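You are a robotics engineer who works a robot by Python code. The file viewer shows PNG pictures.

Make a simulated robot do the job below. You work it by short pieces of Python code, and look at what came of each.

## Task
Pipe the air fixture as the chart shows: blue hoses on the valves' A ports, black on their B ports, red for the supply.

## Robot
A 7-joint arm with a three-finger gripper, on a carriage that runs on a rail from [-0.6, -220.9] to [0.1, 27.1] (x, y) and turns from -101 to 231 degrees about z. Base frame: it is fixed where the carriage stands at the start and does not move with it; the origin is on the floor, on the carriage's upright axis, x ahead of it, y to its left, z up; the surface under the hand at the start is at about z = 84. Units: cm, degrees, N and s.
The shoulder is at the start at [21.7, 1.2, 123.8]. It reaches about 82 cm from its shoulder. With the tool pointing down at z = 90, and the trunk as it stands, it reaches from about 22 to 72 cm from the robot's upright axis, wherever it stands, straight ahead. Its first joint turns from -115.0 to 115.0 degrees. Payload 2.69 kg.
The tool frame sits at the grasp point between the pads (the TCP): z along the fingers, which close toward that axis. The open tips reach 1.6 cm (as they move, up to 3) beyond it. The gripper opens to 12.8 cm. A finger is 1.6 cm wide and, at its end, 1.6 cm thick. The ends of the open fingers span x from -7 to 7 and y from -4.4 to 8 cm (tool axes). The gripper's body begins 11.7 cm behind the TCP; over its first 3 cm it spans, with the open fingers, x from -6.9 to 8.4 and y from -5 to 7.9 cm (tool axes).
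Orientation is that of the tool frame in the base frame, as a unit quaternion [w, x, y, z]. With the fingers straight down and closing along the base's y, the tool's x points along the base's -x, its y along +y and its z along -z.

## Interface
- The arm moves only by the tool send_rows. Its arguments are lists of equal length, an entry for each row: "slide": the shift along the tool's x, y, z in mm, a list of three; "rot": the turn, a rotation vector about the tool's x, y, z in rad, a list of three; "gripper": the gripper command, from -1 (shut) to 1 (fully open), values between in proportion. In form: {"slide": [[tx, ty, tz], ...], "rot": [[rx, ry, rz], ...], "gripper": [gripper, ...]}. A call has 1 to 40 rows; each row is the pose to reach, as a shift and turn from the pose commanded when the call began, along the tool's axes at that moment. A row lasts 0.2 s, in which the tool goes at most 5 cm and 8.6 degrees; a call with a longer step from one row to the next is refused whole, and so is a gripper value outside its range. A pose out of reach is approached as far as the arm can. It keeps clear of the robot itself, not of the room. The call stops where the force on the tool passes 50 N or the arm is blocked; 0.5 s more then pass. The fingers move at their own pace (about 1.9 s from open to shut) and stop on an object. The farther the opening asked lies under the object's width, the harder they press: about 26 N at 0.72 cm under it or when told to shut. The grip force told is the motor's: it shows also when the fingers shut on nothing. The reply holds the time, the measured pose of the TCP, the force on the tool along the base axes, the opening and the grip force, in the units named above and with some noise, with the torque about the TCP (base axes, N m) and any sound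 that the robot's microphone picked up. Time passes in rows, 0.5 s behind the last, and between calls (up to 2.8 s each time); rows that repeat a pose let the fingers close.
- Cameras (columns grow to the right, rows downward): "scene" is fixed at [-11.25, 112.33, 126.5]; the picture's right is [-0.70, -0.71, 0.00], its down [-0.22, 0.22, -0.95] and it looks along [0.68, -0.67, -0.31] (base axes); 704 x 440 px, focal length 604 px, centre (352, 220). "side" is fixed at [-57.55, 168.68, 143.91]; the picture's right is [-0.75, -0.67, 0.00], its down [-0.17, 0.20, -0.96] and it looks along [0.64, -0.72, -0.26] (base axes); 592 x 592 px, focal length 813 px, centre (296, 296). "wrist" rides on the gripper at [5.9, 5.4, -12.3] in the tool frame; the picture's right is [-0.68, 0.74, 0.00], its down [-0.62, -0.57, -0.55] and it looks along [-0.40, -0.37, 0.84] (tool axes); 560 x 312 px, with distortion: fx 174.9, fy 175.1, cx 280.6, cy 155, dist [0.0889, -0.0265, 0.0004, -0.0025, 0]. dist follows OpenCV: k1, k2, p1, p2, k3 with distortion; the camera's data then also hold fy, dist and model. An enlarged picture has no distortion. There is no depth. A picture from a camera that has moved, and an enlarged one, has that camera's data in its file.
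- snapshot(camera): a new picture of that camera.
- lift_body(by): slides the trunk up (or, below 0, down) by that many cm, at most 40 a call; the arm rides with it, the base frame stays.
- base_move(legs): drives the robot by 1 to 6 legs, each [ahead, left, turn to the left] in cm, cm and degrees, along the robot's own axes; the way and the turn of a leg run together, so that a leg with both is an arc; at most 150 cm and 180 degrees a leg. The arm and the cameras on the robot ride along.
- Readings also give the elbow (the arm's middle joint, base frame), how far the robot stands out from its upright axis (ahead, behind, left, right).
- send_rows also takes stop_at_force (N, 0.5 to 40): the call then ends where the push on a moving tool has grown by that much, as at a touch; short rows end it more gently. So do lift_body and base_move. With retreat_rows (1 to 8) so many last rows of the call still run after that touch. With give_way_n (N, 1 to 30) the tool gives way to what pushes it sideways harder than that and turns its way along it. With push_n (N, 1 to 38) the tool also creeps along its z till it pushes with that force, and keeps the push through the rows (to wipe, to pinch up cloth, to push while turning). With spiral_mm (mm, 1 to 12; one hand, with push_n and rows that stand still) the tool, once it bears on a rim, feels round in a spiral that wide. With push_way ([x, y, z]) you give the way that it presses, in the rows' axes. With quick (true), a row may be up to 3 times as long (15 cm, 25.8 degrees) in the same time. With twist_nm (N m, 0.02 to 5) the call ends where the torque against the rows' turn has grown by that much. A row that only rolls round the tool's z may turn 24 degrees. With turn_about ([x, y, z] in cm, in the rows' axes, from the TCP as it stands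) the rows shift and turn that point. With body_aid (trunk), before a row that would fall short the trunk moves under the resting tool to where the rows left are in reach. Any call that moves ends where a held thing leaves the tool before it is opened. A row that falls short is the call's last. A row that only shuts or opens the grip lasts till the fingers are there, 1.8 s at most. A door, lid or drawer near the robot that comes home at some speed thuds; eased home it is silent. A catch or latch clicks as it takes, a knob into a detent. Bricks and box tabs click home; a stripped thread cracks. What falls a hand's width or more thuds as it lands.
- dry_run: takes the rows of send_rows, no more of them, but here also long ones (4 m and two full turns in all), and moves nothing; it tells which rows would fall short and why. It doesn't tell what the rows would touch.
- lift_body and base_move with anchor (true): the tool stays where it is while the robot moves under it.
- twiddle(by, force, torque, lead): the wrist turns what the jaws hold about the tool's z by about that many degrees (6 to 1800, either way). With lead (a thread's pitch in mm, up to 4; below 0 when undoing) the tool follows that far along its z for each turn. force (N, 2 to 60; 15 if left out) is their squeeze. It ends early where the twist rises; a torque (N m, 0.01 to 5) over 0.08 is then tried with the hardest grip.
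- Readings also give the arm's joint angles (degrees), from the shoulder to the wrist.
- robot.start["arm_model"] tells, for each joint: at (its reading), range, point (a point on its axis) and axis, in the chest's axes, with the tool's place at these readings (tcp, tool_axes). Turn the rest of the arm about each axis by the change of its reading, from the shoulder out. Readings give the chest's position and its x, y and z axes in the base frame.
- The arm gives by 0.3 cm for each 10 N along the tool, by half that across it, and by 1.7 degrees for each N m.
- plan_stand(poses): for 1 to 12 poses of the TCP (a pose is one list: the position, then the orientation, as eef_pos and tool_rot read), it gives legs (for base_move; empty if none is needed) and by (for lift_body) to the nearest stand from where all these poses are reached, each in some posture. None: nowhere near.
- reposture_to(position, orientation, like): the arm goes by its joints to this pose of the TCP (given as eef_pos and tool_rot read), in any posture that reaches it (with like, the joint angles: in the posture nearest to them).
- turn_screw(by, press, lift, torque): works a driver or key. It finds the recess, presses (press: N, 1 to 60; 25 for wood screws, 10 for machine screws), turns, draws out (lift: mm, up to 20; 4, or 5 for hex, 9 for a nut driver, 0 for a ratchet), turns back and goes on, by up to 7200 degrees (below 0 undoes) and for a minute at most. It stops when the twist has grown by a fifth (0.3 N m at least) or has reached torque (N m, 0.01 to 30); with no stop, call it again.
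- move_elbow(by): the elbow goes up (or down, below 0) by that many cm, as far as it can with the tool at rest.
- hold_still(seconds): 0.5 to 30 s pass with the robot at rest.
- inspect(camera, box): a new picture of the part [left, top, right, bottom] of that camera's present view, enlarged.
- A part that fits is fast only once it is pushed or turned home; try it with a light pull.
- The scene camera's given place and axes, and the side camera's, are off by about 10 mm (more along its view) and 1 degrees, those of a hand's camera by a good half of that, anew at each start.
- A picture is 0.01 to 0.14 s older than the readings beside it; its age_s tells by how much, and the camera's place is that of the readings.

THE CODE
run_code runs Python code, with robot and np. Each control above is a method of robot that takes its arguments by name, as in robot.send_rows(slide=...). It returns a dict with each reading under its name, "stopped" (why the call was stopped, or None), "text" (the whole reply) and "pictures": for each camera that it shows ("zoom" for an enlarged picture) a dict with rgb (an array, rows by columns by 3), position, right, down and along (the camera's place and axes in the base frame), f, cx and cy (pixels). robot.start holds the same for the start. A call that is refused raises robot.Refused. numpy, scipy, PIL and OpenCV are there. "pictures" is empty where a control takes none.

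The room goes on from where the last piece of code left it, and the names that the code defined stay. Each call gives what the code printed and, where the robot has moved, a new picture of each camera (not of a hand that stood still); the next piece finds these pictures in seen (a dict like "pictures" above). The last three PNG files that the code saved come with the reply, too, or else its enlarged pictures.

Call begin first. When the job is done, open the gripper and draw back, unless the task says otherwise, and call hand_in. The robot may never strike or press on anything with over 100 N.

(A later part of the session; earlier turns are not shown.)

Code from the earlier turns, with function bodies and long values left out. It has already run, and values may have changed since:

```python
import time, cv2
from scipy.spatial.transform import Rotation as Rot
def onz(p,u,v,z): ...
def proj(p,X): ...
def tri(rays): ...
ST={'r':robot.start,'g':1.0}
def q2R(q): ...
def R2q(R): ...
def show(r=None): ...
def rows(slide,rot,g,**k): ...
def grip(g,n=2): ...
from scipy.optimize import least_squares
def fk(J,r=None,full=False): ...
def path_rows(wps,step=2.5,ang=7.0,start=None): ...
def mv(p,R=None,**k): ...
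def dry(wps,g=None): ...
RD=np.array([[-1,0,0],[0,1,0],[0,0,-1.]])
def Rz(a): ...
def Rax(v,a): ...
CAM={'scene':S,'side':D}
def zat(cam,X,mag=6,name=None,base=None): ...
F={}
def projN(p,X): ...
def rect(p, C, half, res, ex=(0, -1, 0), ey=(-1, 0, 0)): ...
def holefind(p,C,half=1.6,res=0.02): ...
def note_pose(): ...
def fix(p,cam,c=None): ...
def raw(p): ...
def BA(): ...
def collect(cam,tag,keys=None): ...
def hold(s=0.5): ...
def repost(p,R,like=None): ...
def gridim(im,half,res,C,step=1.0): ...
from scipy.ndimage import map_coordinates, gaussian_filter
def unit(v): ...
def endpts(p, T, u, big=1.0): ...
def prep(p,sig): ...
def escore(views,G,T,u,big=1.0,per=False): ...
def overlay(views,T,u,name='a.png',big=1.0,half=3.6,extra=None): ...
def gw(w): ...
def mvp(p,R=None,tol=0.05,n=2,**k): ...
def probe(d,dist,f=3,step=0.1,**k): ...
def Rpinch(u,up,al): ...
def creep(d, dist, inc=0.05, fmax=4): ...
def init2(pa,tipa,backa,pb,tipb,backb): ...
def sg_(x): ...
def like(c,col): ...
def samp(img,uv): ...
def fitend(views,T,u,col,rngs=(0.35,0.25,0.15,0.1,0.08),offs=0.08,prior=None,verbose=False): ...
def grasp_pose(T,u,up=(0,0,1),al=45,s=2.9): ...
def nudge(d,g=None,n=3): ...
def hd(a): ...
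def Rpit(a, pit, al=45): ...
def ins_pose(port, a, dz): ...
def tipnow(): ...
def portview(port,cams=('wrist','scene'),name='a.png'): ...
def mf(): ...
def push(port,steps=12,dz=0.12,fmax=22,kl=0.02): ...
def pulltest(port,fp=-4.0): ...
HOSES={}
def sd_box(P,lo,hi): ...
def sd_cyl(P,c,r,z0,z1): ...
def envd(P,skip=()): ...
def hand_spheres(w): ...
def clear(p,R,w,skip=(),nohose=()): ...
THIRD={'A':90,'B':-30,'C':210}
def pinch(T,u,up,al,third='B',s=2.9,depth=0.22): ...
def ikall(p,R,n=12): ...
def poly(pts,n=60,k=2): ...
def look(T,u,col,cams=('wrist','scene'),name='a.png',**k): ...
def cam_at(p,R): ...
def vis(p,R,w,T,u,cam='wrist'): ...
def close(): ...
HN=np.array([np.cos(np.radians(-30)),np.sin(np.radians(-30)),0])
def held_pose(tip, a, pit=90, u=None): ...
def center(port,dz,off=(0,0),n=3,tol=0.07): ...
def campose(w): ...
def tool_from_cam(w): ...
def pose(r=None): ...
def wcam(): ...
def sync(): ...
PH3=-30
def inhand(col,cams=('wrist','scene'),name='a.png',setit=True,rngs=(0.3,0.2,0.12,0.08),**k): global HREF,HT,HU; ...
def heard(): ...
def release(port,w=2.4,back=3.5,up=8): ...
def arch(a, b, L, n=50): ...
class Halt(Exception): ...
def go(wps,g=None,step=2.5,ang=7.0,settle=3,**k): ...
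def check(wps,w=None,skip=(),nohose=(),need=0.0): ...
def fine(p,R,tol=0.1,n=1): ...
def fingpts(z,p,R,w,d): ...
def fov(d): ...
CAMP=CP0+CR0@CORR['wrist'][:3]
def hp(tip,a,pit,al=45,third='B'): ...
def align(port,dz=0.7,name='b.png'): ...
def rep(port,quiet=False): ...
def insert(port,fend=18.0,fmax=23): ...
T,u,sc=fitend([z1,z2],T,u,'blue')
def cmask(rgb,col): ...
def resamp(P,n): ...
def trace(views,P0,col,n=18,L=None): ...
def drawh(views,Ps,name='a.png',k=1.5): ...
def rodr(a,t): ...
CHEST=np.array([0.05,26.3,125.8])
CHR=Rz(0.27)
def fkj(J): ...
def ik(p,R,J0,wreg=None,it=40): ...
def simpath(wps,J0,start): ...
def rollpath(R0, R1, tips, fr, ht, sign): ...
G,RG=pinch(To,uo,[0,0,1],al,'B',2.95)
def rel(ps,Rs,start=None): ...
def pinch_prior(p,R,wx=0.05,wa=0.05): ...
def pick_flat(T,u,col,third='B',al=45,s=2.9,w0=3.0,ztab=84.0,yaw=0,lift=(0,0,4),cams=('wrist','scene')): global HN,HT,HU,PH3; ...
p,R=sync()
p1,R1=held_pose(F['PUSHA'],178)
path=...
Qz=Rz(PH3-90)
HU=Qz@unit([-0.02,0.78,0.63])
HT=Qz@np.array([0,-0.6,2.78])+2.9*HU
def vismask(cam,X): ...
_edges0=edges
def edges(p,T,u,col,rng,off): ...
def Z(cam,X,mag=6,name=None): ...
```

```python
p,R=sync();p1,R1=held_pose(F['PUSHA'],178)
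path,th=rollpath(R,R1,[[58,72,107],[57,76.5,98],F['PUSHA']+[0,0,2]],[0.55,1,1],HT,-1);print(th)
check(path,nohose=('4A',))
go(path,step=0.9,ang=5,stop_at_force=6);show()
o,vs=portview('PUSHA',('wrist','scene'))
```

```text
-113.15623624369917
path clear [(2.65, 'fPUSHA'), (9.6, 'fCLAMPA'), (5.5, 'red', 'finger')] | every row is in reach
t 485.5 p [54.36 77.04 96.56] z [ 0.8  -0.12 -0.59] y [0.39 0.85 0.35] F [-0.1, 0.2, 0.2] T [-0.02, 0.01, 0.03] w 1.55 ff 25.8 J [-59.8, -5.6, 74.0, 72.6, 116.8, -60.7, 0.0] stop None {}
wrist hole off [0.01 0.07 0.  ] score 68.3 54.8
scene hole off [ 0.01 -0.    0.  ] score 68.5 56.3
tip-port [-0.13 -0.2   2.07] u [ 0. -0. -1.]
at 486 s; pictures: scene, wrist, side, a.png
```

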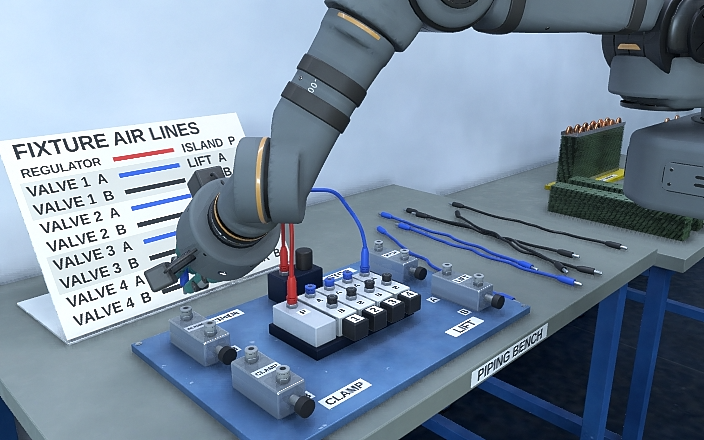

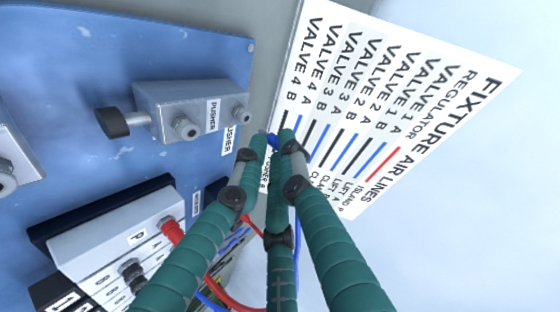

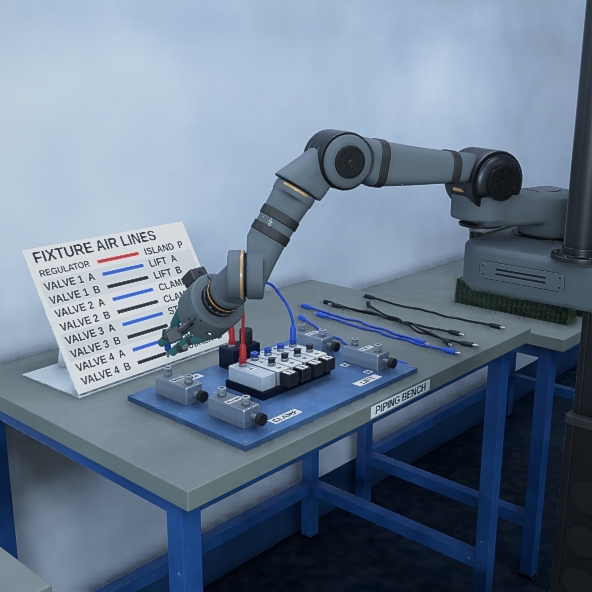

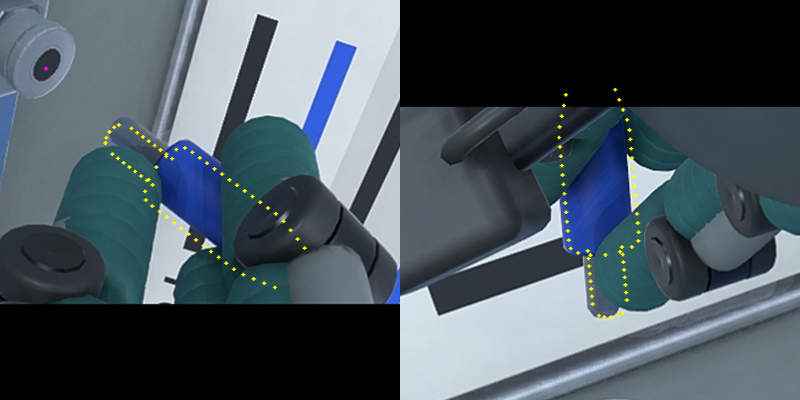

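```python
def Z(cam,X,mag=6,name=None):
    p,R=sync();base=ST['w'] if cam=='wrist' else CAM[cam]
    z0=zat(cam,X,mag,name,fix(base,cam))
    if cam=='wrist': p,R=ST['pose']=tool_from_cam(z0)
    z=fix(z0,cam);z['hand']=(p,R,ST['r']['width']);return z
def portview(port,cams=('wrist','scene'),name='a.png'):
    vs=[Z(c,F[port]+[0,0,1.2],4 if c=='wrist' else 6) for c in cams];T,u=tipnow()
    overlay(vs,T,u,name,extra=[F[port]]);print('tip-port',T-F[port],'u',u);return None,vs
def inhand(col,cams=('wrist','scene'),name='a.png',setit=True,rngs=(0.3,0.2,0.12,0.08),**k):
    global HT,HU
    sync();T,u=tipnow()
    vs=[Z(c,T-2.2*u,4 if c=='wrist' else 6) for c in cams];p,R=pose();T,u=tipnow()
    T,u,sc=fitend(vs,T,u,col,rngs=rngs,prior=pinch_prior(p,R),**k);im=overlay(vs,T,u,name)
    ht,hu=R.T@(T-p),R.T@u;Q=Rz(PH3-90)
    print('tip',T,'u',u,sc,'| pinch pt',Q.T@(ht-2.9*hu),'u',Q.T@hu,'angle',round(np.degrees(np.arctan2(np.hypot(hu[0],hu[1]),hu[2])),1),'moved',ht-HT)
    ST['oldH']=(HT,HU)
    if setit: HT,HU=ht,hu
    return im
def align(port,dz=0.7,name='b.png',bias=0.08):
    sync();e=F[port]+[0,0,dz]-tipnow()[0];nudge(e,n=5)
    for i in range(3):
        hold(0.5);z=Z('wrist',F[port]+[0,0,0.8],4);T,u=tipnow()
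        uv,s,m,im=holefind(z,F[port],half=0.85);X=onz(z,*uv,F[port][2])
        good=m>8 and np.linalg.norm(X-F[port])<0.35
        H=0.8*X+0.2*F[port] if good else F[port]
        e=H-T+bias*unit(T-z['position']);e[2]=0;print('hole off',X-F[port],round(m,1),good,'correct by',e,'dz',round(T[2]-F[port][2],2))
        if name: overlay([z],T,u,name,extra=[H])
        if np.linalg.norm(e)<0.06: break
        nudge(e,n=4)
        if np.linalg.norm(e)<0.1: break
    sync()
hold(1)
inhand('blue',('wrist','scene'),setit=False,rngs=(0.15,0.1,0.08),name='c.png')
align('PUSHA')
o,vs=portview('PUSHA',('wrist','scene'))
```

```text
tip [57.06 76.79 92.42] u [ 0.02 -0.02 -1.  ] {'inl': [27, 28], 'off': [[0.04, -0.03]]} | pinch pt [-0.   -0.55  2.87] u [-0.04  0.79  0.61] angle 52.5 moved [-0.03 -0.07  0.15]
hole off [-0.02 -0.09  0.  ] 37.4 True correct by [-0.1   0.15  0.  ] dz 0.67
hole off [-0.17  0.03  0.  ] 49.0 True correct by [0.01 0.06 0.  ] dz 0.63
tip-port [-0.08 -0.08  0.63] u [ 0. -0. -1.]
at 490 s; pictures: scene, wrist, side, c.png, b.png, a.png
```

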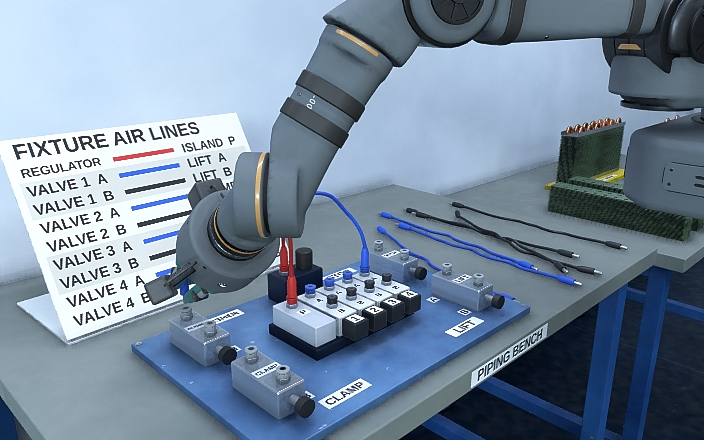

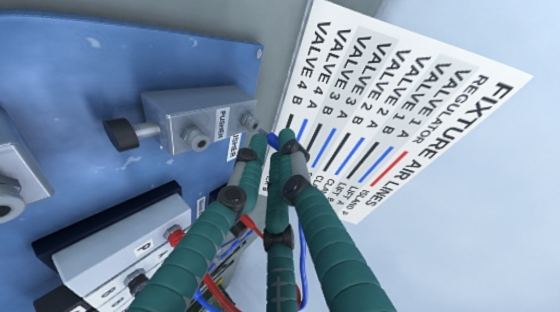

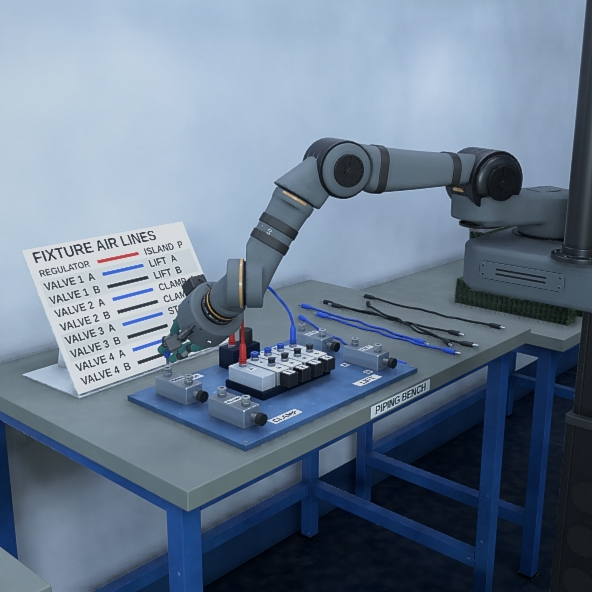

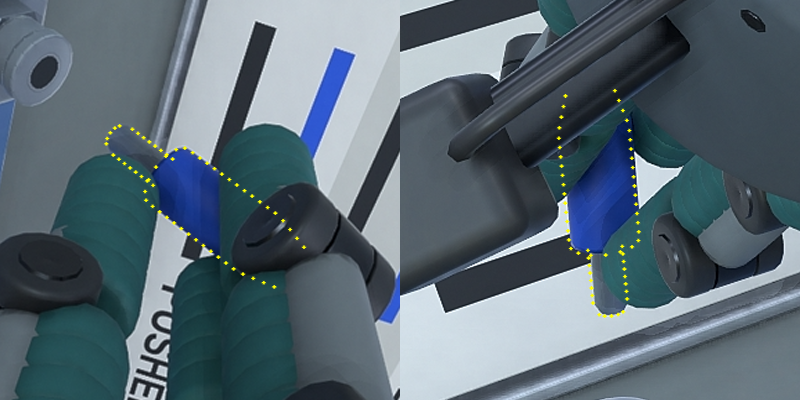

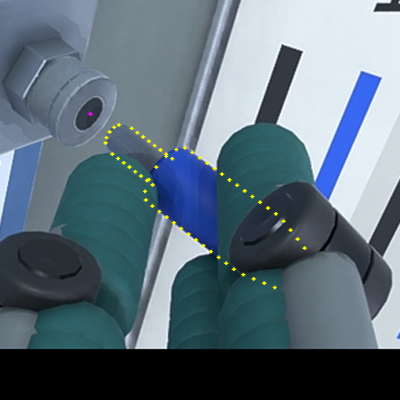

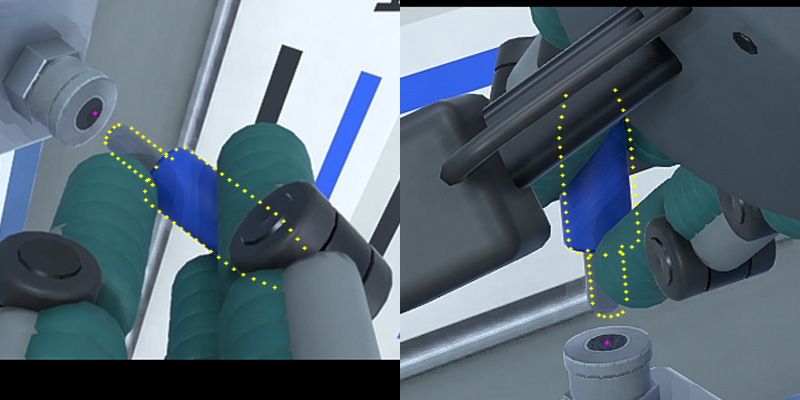

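```python
ok=insert('PUSHA')
if ok: pulltest('PUSHA')
o,vs=portview('PUSHA',('wrist','scene'))
```

```text
d 0.45 xy 0.12 0.01 F 0.3 -1.4 0.6 w 1.55  
  d 0.31 xy 0.02 0.13 F -1.2 -2.7 3.1 w 1.55  
  d 0.49 xy -0.02 -0.00 F -0.3 -1.7 5.4 w 1.55  
  d 0.72 xy 0.03 0.11 F 1.2 -0.3 4.2 w 1.55  
  d 0.77 xy 0.03 0.13 F -0.5 -1.6 5.3 w 1.55  
  d 0.84 xy 0.01 -0.12 F -0.5 -0.8 8.3 w 1.55  
  d 0.87 xy 0.01 0.09 F -0.3 -1.0 11.1 w 1.55  
  d 1.06 xy 0.02 0.04 F -0.4 -1.4 14.0 w 1.55  
  d 1.05 xy 0.06 0.11 F 0.5 -0.8 15.3 w 1.55  
  d 1.08 xy 0.07 0.11 F 0.6 -0.6 16.9 w 1.55  
  d 1.44 xy 0.13 0.08 F 0.9 0.0 13.4 w 1.55 ['heard: snap'] 
  d 1.46 xy 0.14 0.08 F 1.0 0.2 13.8 w 1.55  
  d 1.47 xy 0.14 0.07 F 0.2 -0.5 17.6 w 1.55  
  d 1.44 xy 0.12 0.05 F 0.7 -0.5 19.5 w 1.55  
  d 1.52 xy 0.08 -0.03 F 0.7 -0.5 19.5 w 1.55  
SNAP True
  d 1.44 xy 0.11 0.04 F 0.3 0.2 12.8 w 1.55  
  d 1.35 xy 0.13 0.18 F 0.6 -0.2 6.0 w 1.55  
  d 1.35 xy 0.12 0.19 F 1.1 1.8 0.2 w 1.55  
  d 1.35 xy 0.12 0.17 F 0.8 2.6 -2.1 w 1.55  
  d 1.48 xy 0.21 0.02 F -0.3 1.1 -4.4 w 1.55  
tip-port [ 0.   -0.06 -1.36] u [-0. -0. -1.]
at 512 s; pictures: scene, wrist, side, a.png
```

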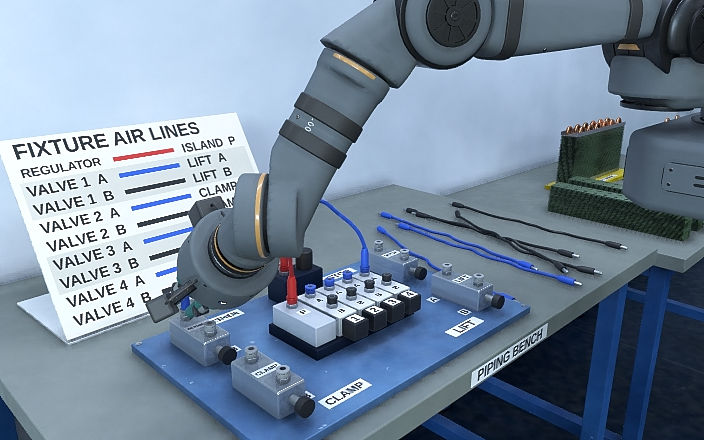

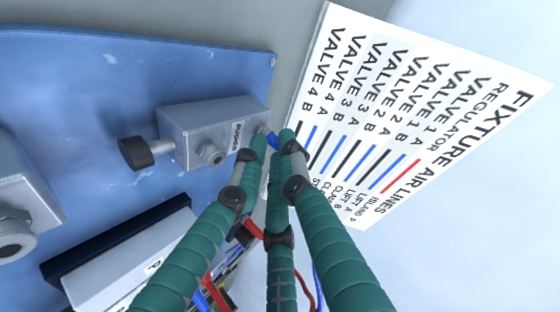

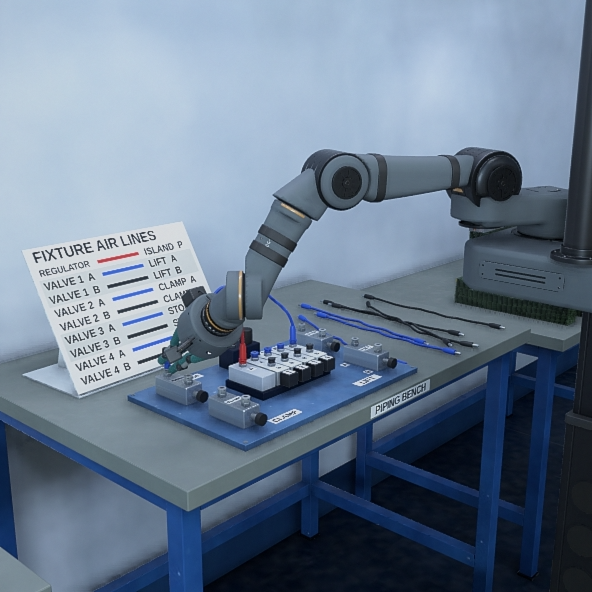

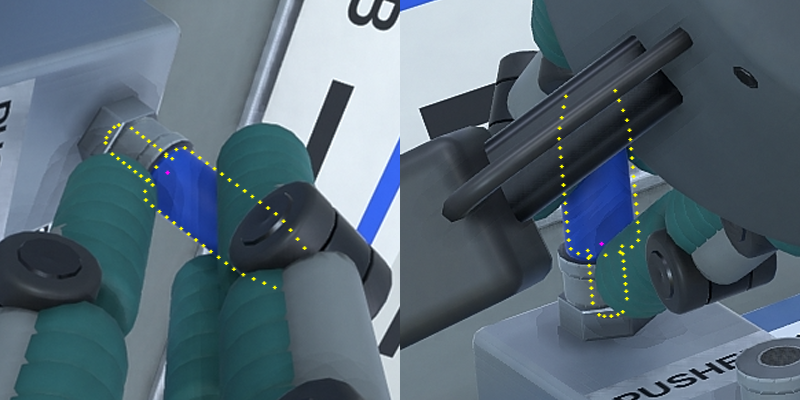

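```python
HOSES.pop('4A')
release('PUSHA',w=2.1,back=3,up=10)
p,R=pose()
wp=[([44,70,118],R),([42,58,117],Rz(20)@RD@Rz(0))]
print(dry(wp)['text'])
wp=[([44,66,118],R)];check(wp);go(wp,g=gw(9));show()
z=Z('scene',[54,64,97],2.2,'a.png')
```

```text
path clear [(0.62, 'fPUSHA'), (6.7, 'fCLAMPA'), (8.9, 'red', 'finger')] | every row is in reach
t 520.0 p [ 50.14  77.94 106.43] z [ 0.79 -0.12 -0.6 ] y [0.39 0.85 0.35] F [-0.7, -0.6, -0.3] T [0.0, 0.03, 0.02] w 2.07 ff 0.2 J [-63.6, -6.0, 56.3, 84.9, 124.9, -65.0, -4.3] stop None {}
would fall short: row 4, 5 (row 4: joint 5 at its end (1 is at the shoulder); short by 1.3 cm and 8.0 degrees; another posture of the arm reaches the last pose; with body_aid the robot looks for a place from which the rows are in reach)
path clear [(11.49, 'sPUSHA'), (20.1, 'fCLAMPB'), (8.6, 'red', 'finger')] | every row is in reach
t 522.4 p [ 43.99  66.03 118.28] z [ 0.79 -0.12 -0.6 ] y [0.39 0.85 0.35] F [0.1, -0.5, 0.1] T [-0.01, 0.0, 0.01] w 9.01 ff 0.1 J [-63.8, -8.7, 20.9, 122.8, 126.0, -66.1, -0.8] stop None {}
at 522 s; pictures: scene, wrist, side, a.png
```

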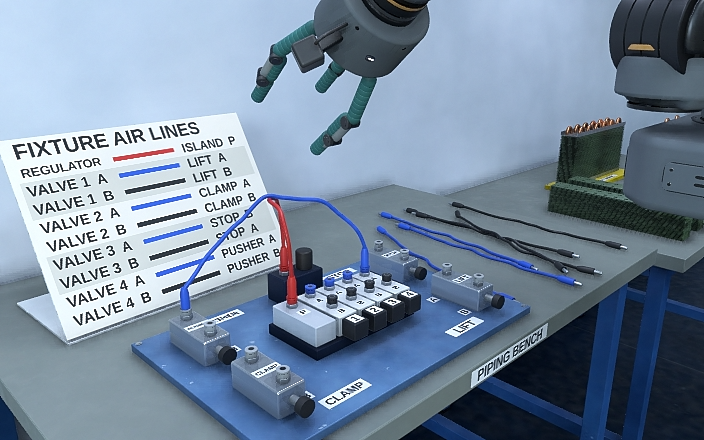

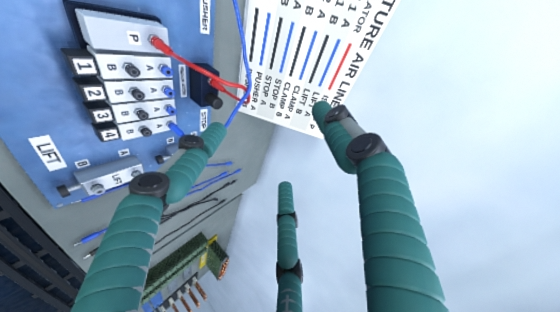

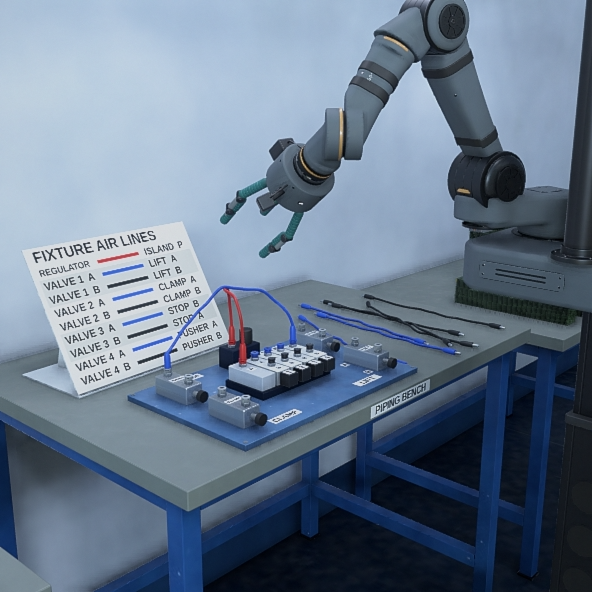

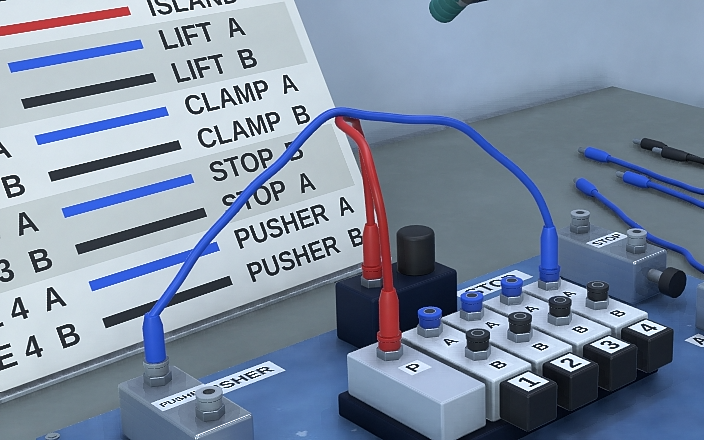

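```python
def views(): 
    return [fix(robot.snapshot(camera=c)['pictures'][c],c) for c in('scene','side')]+[fix(wcam(),'wrist')]
vw=views()
Pr=trace(vw,arch('REG','P',27.5)+np.sin(np.linspace(0,np.pi,50))[:,None]*[1,2,-1],'red',n=14);Pb=trace(vw,arch('4A','PUSHA',36.3),'blue',L=36.3)
print(Pr,Pb);HOSES['red']=resamp(Pr,50);HOSES['4A']=resamp(Pb,70);drawh([vw[0],vw[2]],[Pr,Pb],'c.png')
T=np.array([30.0,18.3,84.6]);u=unit([-1,0.0,0]);G,RG=pinch(T,u,[0,0,1],45,'B');hov=G-5*u+[0,0,5]
path=[hp([40,20,98],178,0),hp([50,30,103],165,30),hp([51,38,97],155,80),hp(F['STOPB']-[0,0,1.4],155,90)]
for J0 in ikall(G,RG): print(np.round(J0),simpath(path,J0,(G,RG)))
print(clear(*path[-1],2.2))
```

```text
[[ 58.24  59.13  94.28]
 [ 58.22  59.27  96.16]
 [ 58.14  59.52  98.03]
 [ 57.97  60.    99.86]
 [ 57.54  60.83 101.49]
 [ 56.67  62.03 102.6 ]
 [ 55.4   63.29 103.17]
 [ 53.8   64.28 103.17]
 [ 52.07  64.71 102.61]
 [ 50.63  64.96 101.44]
 [ 49.64  65.16  99.84]
 [ 49.04  65.32  98.05]
 [ 48.69  65.45  96.18]
 [ 48.45  65.54  94.29]] [[ 49.23  50.44  94.28]
 [ 48.27  51.85  95.6 ]
 [ 47.6   53.23  97.11]
 [ 47.64  54.55  98.78]
 [ 48.57  55.71 100.4 ]
 [ 49.92  56.81 101.82]
 [ 51.34  58.14 102.87]
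 [ 52.53  59.89 103.37]
 [ 53.52  61.81 103.71]
 [ 54.35  63.82 103.89]
 [ 54.85  65.87 103.42]
 [ 55.04  67.71 102.29]
 [ 55.28  69.44 101.  ]
 [ 55.62  71.1   99.65]
 [ 55.99  72.67  98.21]
 [ 56.34  74.14  96.65]
 [ 56.66  75.53  95.03]
 [ 57.04  76.94  93.42]]
[  1.  13.  75. 102. -28.  56.  14.] (5.11, 2, array([-105.,   89.,   60.,  106., -123.,   39.,  170.]))
[ 19. -13.  75. 102. -20.  56.  15.] (0.01, 2, array([  56., -121.,   67.,   95.,  -87.,   56.,  170.]))
[-19.  41.  76.  95. -36.  62.   9.] (8.78, 14, array([-98.,  84.,  57., 101., -98.,  33., 146.]))
((0.42, 'fSTOPB'), (7.4, 's4A'), (4.2, '4A', 'body'))
at 522 s; pictures: c.png
```

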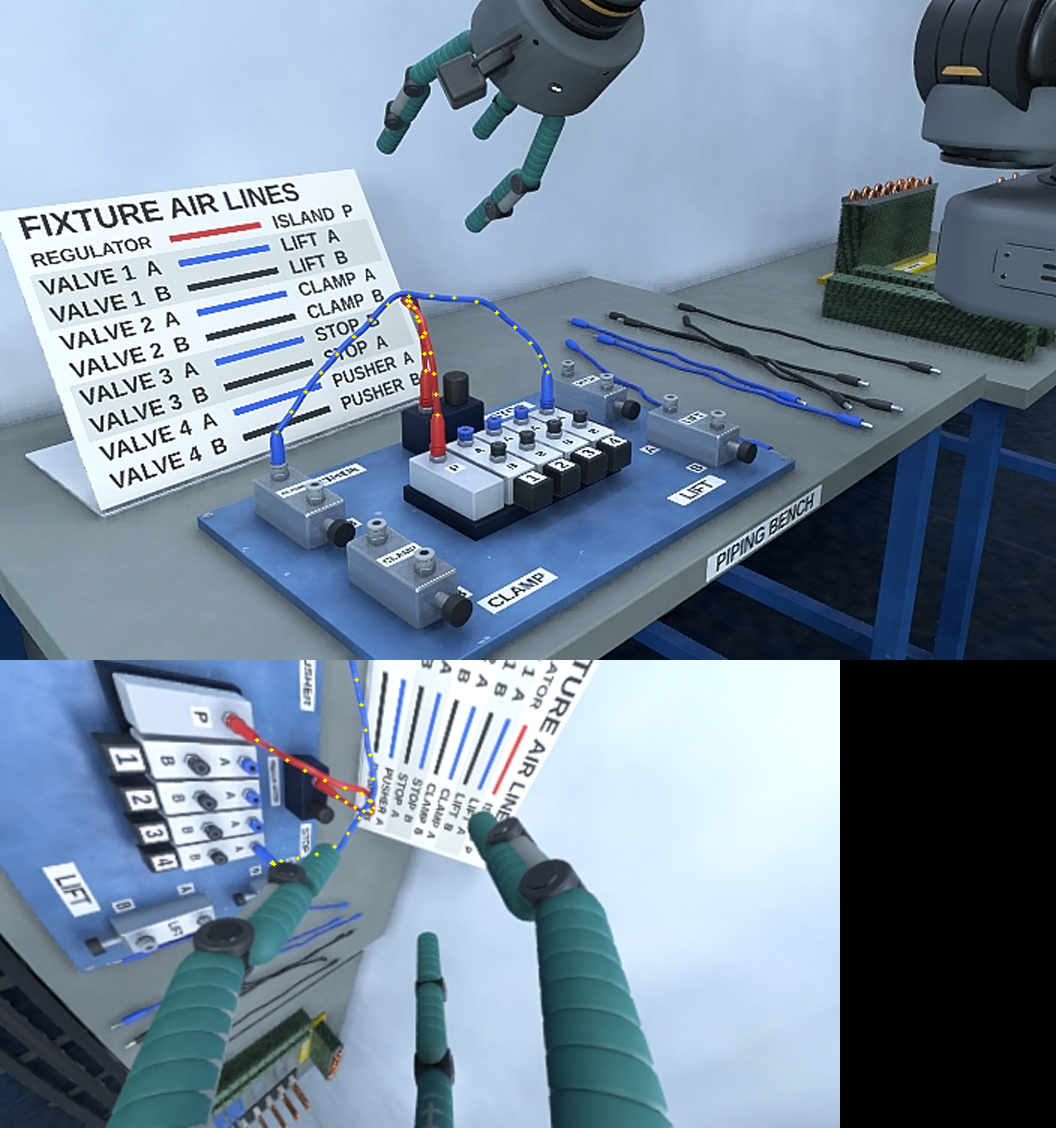

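```python
def trace(views,P0,col,n=18,L=None,cs=(2.0,0.8,0.4)):
    P=resamp(np.array(P0,float),n);DT=[cv2.distanceTransform((~cmask(v['rgb'],col)).astype(np.uint8),cv2.DIST_L2,5) for v in views]
    DT=[cv2.GaussianBlur(d,(0,0),1.0) for d in DT]
    for c in cs:
        M0=np.vstack([P[1:-1],(P[1:]+P[:-1])/2]);VM=[vismask(v,M0) for v in views]
        def res(x):
            Q=np.vstack([P[0],x.reshape(-1,3),P[-1]]);M=np.vstack([Q[1:-1],(Q[1:]+Q[:-1])/2]);out=[]
            for v,d,vm in zip(views,DT,VM):
                uv,zc=projN(v,M);H,W=d.shape;ins=(uv[:,0]>0)&(uv[:,0]<W-1)&(uv[:,1]>0)&(uv[:,1]<H-1)&(zc>3)&vm
                e=map_coordinates(d,[uv[:,1],uv[:,0]],order=1,mode='nearest')*np.abs(zc)/v['f']
                out.append(np.where(ins,c*np.sqrt(np.log1p((e/c)**2)),0.3*c)/0.3)
            sl=np.linalg.norm(np.diff(Q,axis=0),axis=1)
            out.append((sl-(sl.mean() if L is None else L/(n-1)))/0.15);out.append(np.diff(Q,2,axis=0).ravel()/0.5)
            return np.concatenate(out)
        s=least_squares(res,P[1:-1].ravel(),diff_step=1e-3,max_nfev=30);P[1:-1]=s.x.reshape(-1,3)
    return P
def view(c):
    v=fix(wcam() if c=='wrist' else robot.snapshot(camera=c)['pictures'][c],c);v['hand']=(*sync(),ST['r']['width']);return v
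def views(): return [view(c) for c in('wrist','scene','side')]
p,R=pose();go([([44,56,117],R)],g=gw(0.8));v1=view('wrist')
for by in(26.3,12,0):
    CHEST[1]=by
    for J0 in ikall(G,RG): print(by,np.round(J0),simpath(path,J0,(G,RG)))
CHEST[1]=26.3
Pb=trace([v1,vw[0],vw[1]],arch('4A','PUSHA',36.3),'blue',L=36.3);print(Pb);HOSES['4A']=resamp(Pb,70);drawh([v1],[Pb,Pr],'c.png',2)
```

```text
26.3 [  1.  13.  75. 102. -28.  56.  14.] (5.11, 2, array([-105.,   89.,   60.,  106., -123.,   39.,  170.]))
26.3 [ 19. -13.  75. 102. -20.  56.  15.] (0.01, 2, array([  56., -121.,   67.,   95.,  -87.,   56.,  170.]))
26.3 [-19.  41.  76.  95. -36.  62.   9.] (8.78, 14, array([-98.,  84.,  57., 101., -98.,  33., 146.]))
12 [-13.   8.  75. 104. -10.  55.  16.] (1.83, 4, array([-108.,   73.,   66.,   94., -104.,   45.,  165.]))
12 [  5. -18.  75. 103.  -2.  56.  16.] (0.02, 3, array([  6., -82.,  67.,  93., -78.,  60., 169.]))
12 [-39.  45.  76.  94. -22.  64.  11.] (1.84, 3, array([-109.,   73.,   66.,   93., -104.,   45.,  164.]))
0 [-23.   3.  76.  95.   1.  62.  17.] (0.01, 3, array([-66.,   5.,  67.,  94., -90.,  55., 169.]))
0 [  5. -36.  77.  88.   7.  67.  20.] (0.01, 17, array([-22., -54.,  72.,  76., -74.,  68., 155.]))
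0 [-84.  81.  90.  49. -30. 103.  -0.] (0.02, 1, array([-111.,   63.,   75.,   68.,  -84.,   54.,  144.]))
[[ 49.23  50.44  94.28]
 [ 49.66  51.18  96.2 ]
 [ 50.19  52.17  97.98]
 [ 50.8   53.43  99.56]
 [ 51.4   54.87 100.98]
 [ 52.    56.51 102.15]
 [ 52.61  58.41 102.86]
 [ 53.22  60.38 103.34]
 [ 53.88  62.34 103.79]
 [ 54.49  64.35 103.98]
 [ 54.81  66.34 103.4 ]
 [ 54.91  68.13 102.28]
 [ 55.1   69.82 101.01]
 [ 55.42  71.43  99.67]
 [ 55.81  72.95  98.24]
 [ 56.2   74.33  96.68]
 [ 56.59  75.63  95.04]
 [ 57.04  76.94  93.42]]
at 524 s; pictures: scene, wrist, side, c.png
```

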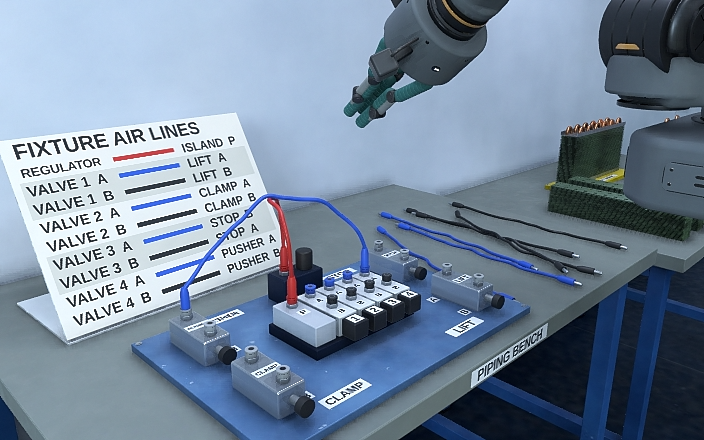

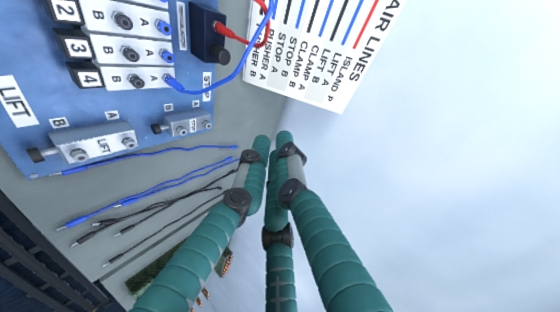

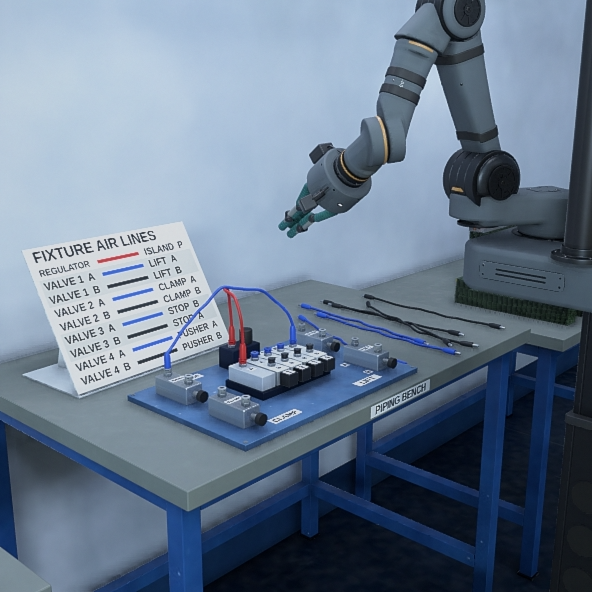

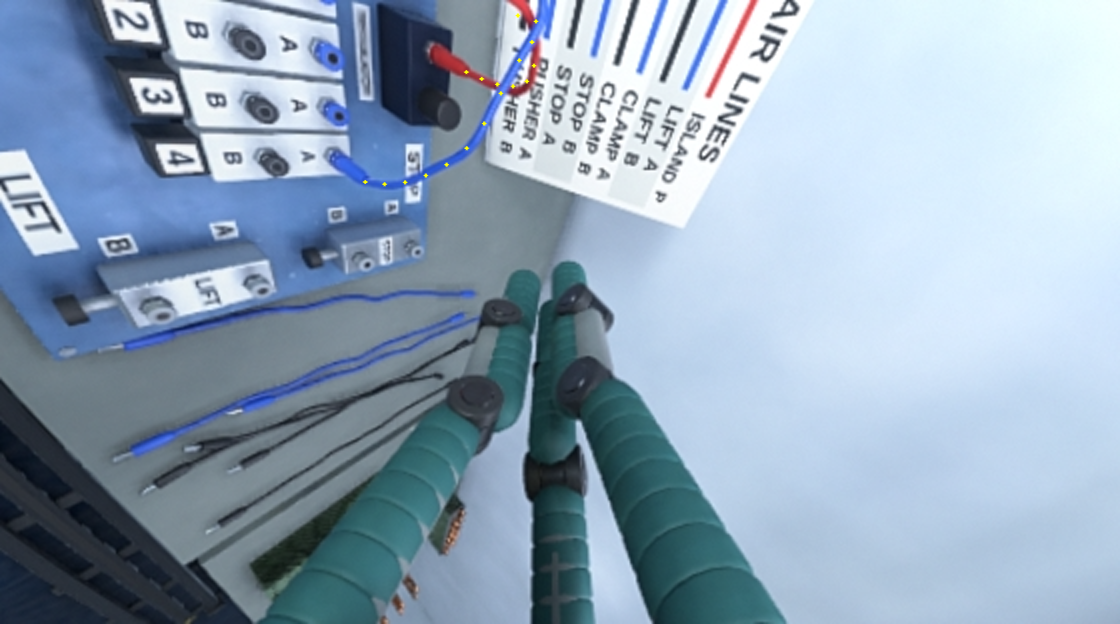

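```python
def base_y(y):
    r=ST['r'];ST['r']=robot.base_move(legs=[[0,float(y-r['robot x, y, heading'][1]),0]]);hold(0.5)
    global CHR
    CHEST[1]=ST['r']['robot x, y, heading'][1];CHEST[0]=0.05;CHR=np.array(ST['r']['chest axes']).T;U,_,Vt=np.linalg.svd(CHR);CHR=U@Vt
    print('base',ST['r']['robot x, y, heading'],ST['r']['stopped'])
def goto_posture(G,RG,J0,ps,via=()):
    Js=simpath(list(via)+[(np.array(ps,float),RG)],J0,(G,RG));print('posture',Js)
    repost(ps,RG,Js[2]);show()
base_y(2)
goto_posture(G,RG,[5,-36,77,88,7,67,20],[46,18,112])
wp=[(hov+[0,0,5],RG),(hov,RG)]
print(dry(wp+[(G,RG)]+path)['text'])
check(wp,3.4);go(wp,g=gw(3.4));show()
T,u,vs=look(T,u,'blue',rngs=(0.6,0.4,0.25,0.15,0.1,0.08))
```

```text
base [0.07, 1.88, 0.2] None
posture (0.01, 35, array([  1., -21.,  53.,  67., -32., 129.,   2.]))
Traceback (most recent call last):
  File "code78", line 11, in <module>
    goto_posture(G,RG,[5,-36,77,88,7,67,20],[46,18,112])
    ~~~~~~~~~~~~^^^^^^^^^^^^^^^^^^^^^^^^^^^^^^^^^^^^^^^^
  File "code78", line 9, in goto_posture
    repost(ps,RG,Js[2]);show()
    ~~~~~~^^^^^^^^^^^^^
  File "code14", line 6, in repost
    ST['r']=robot.reposture_to(position=[float(a) for a in p],orientation=R2q(R),**k);return ST['r']
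            ~~~~~~~~~~~~~~~~~~^^^^^^^^^^^^^^^^^^^^^^^^^^^^^^^^^^^^^^^^^^^^^^^^^^^^^^^
Refused: it found no way there; nothing moved
at 527 s; pictures: scene, wrist, side
```

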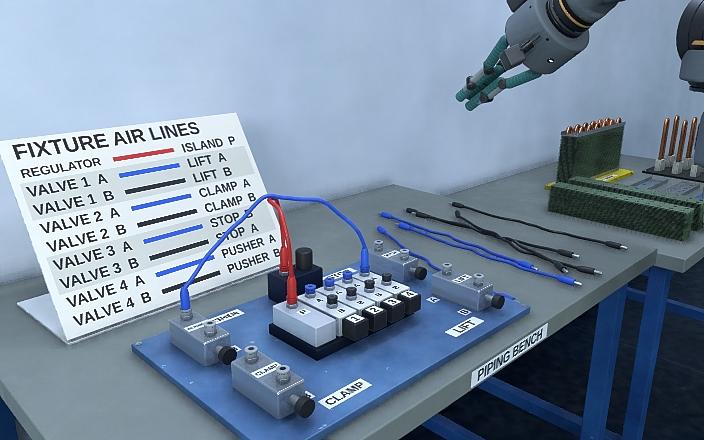

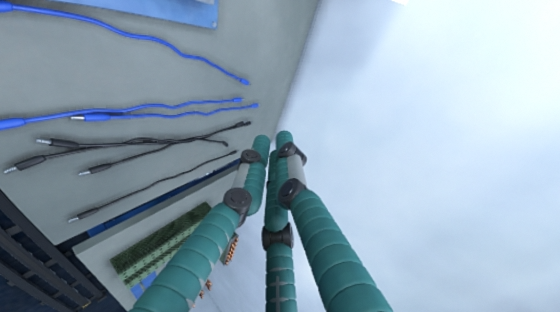

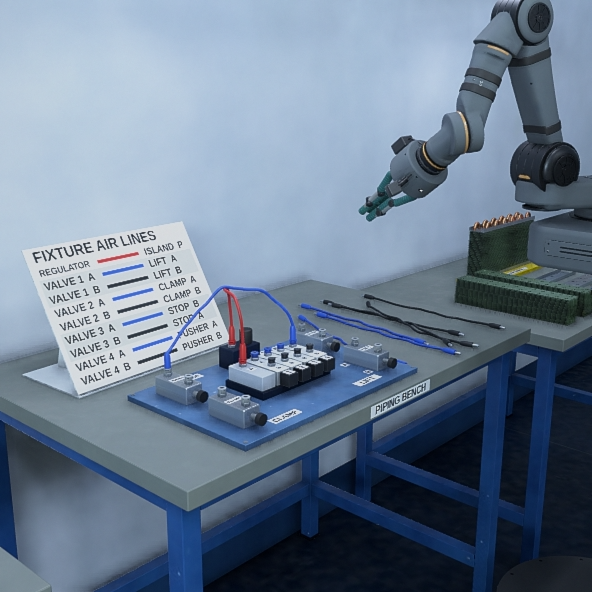

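```python
Rm=Rpit(180,45)@Rz(120)
J1_,e=ik(np.array([55,16,110.]),Rm,[0,-20,20,110,-15,55,20]);print(J1_,e)
repost([55,16,110],Rm,J1_);show()
wp=[(hov+[0,0,5],RG),(hov,RG)]
print(dry(wp+[(G,RG)]+path)['text'])
check(wp,3.4);go(wp,g=gw(3.4));show()
T,u,vs=look(T,u,'blue',rngs=(0.6,0.4,0.25,0.15,0.1,0.08))
```

```text
[ -4.31 -16.5   25.48 104.3  -15.7   58.68  35.37] 0.002890655535809007
t 530.6 p [ 54.93  15.99 109.97] z [-0.  0. -1.] y [0.5  0.87 0.  ] F [-0.3, 0.4, -0.5] T [-0.04, 0.01, -0.03] w 0.86 ff 0.0 J [-6.9, -12.7, 25.7, 104.7, -15.2, 57.9, 34.1] stop None {}
every row is in reach
path clear [(4.66, 'table'), (11.6, 'table'), (23.4, '4A', 'body')] | every row is in reach
t 533.5 p [39.61 18.19 92.21] z [-0.71 -0.   -0.71] y [ 0.36  0.86 -0.36] F [0.2, 0.3, 0.1] T [-0.01, 0.0, 0.0] w 3.36 ff 0.1 J [-9.3, -10.6, 70.7, 87.2, -6.8, 78.0, 16.5] stop None {}
tip [28.63 17.87 84.03] u [-0.98 -0.1  -0.19] {'inl': [35, 28], 'off': [[-0.04, 0.04]]}
at 534 s; pictures: scene, wrist, side, a.png
```

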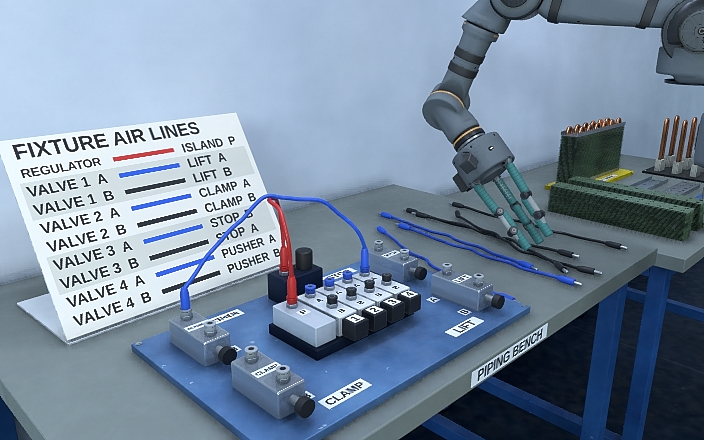

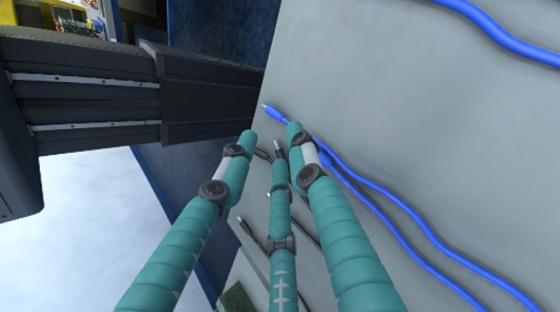

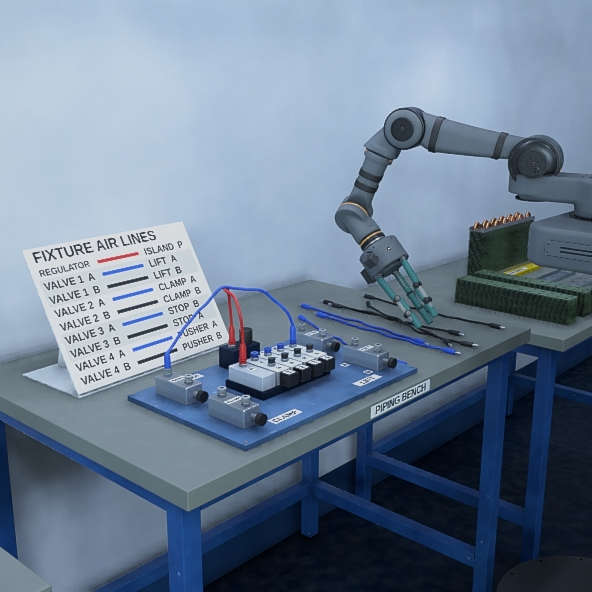

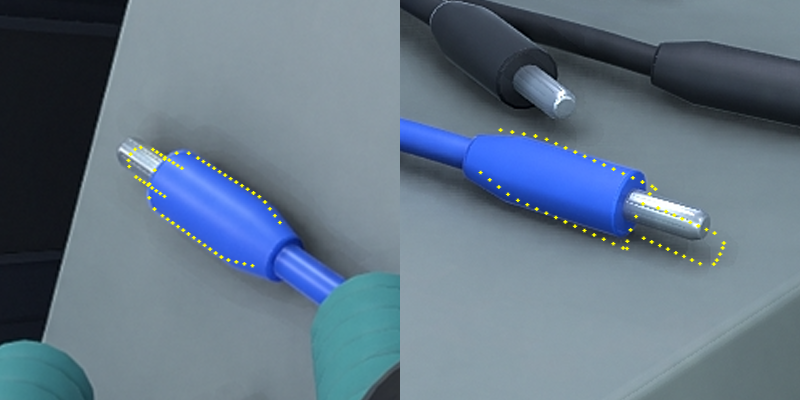

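```python
def flatprior(zt): return lambda t,uu:np.array([(t[2]-2.9*uu[2]-zt-0.6)/0.08,uu[2]/0.03])
def region_pts(p,T,u):
    v=unit(T-2.2*u-p['position']);n=unit(np.cross(u,v));I=[];O=[];M=[]
    for s in np.linspace(1.75,3.6,7):
        for a in(-0.47,0,0.47): I.append(T-s*u+a*n)
        for a in(-0.78,0.78): O.append(T-s*u+a*n)
    I+=[T-4.1*u+0.3*n,T-4.1*u-0.3*n];O+=[T-4.75*u+0.55*n,T-4.75*u-0.55*n]
    for s in(0.3,0.6,0.9):
        for a in(-0.45,0,0.45): M.append(T-s*u+a*n)
    return np.array(I),np.array(O+M)
def coarse(vs,T,u,col,flat=None,spread=1.2,ang=15,n=1500):
    rg=np.random.default_rng(0);T=np.array(T,float);u=unit(u);C=T-2.6*u
    Ls=[cv2.GaussianBlur(like(v['rgb'].astype(np.float32),col).astype(np.float32),(0,0),2) for v in vs]
    def sc(C,u):
        t=0
        for v,L in zip(vs,Ls):
            I,O=region_pts(v,C+2.6*u,u);uv=projN(v,np.vstack([I,O]))[0];a=map_coordinates(L,[uv[:,1],uv[:,0]],order=1,cval=0)
            t+=a[:len(I)].mean()-a[len(I):].mean()
        return t
    best=(sc(C,u),C,u)
    for k,(sp,an,m) in enumerate(((spread,ang,n),(spread/3,ang/2,n//3),(spread/8,ang/4,n//4))):
        C0,u0=best[1:]
        for i in range(m):
            c=C0+rg.normal(0,sp/1.5,3);uu=u0+rg.normal(0,np.radians(an)/1.5,3)
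            if flat is not None: c[2]=flat+0.6;uu[2]=0
            uu=unit(uu);s=sc(c,uu)
            if s>best[0]: best=(s,c,uu)
    print('coarse',round(best[0]/len(vs),2));return best[1]+2.6*best[2],best[2]
def look_flat(T,u,col,cams=('wrist','scene'),zt=84.0,name='a.png',spread=1.2,ang=15):
    T=np.array(T,float);u=unit([u[0],u[1],0]);T[2]=zt+0.6
    vs=[Z(c,T-2.2*u,4 if c=='wrist' else 6) for c in cams]
    T,u=coarse(vs,T,u,col,zt,spread,ang)
    T,u,sc=fitend(vs,T,u,col,prior=flatprior(zt),rngs=(0.25,0.15,0.1,0.08));overlay(vs,T,u,name);print('tip',T,'u',u,sc);return T,u,vs
T,u,vs=look_flat([29.5,18,84.6],[-1,0,0],'blue')
```

```text
coarse 0.95
tip [28.72 18.08 84.49] u [-1.   -0.03 -0.03] {'inl': [50, 45], 'off': [[0.03, 0.0]]}
at 534 s; pictures: a.png
```

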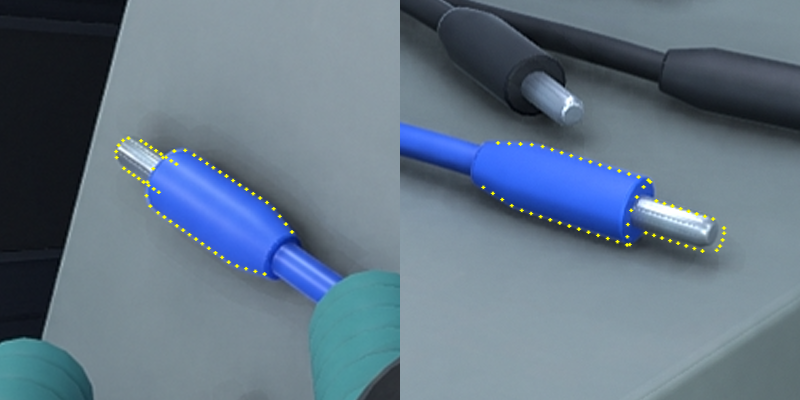

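```python
print(onz(vs[1],*projN(vs[1],T)[0],84.6))
pick_flat(T,u,'blue',w0=2.7,lift=(1,1.5,6));
```

```text
[28.61 18.33 84.6 ]
tip [28.72 18.01 84.57] u [-1.   -0.07 -0.01] {'inl': [27], 'off': []}
lateral 0.1 yaw 2.6 along -0.0
touch [-0.07  0.21  0.18] [ 0.02 -0.03  1.44]
t 543.3 p [33.07 18.36 87.21] z [-0.71 -0.01 -0.71] y [ 0.33  0.88 -0.35] F [-0.5, -1.0, -0.3] T [0.01, 0.0, 0.0] w 1.64 ff 26.0 J [-11.0, -12.4, 75.6, 99.0, 5.2, 58.3, 16.6] stop None {}
tip [29.59 19.87 90.66] u [-1.    0.01 -0.01] {'inl': [31, 39], 'off': [[-0.0, 0.05]]} | pinch pt [ 0.01 -0.79  2.74] u [-0.03  0.7   0.72] angle 44.3 moved [ 0.14  0.16 -0.05]
at 546 s; pictures: scene, wrist, side, b.png, a.png
```

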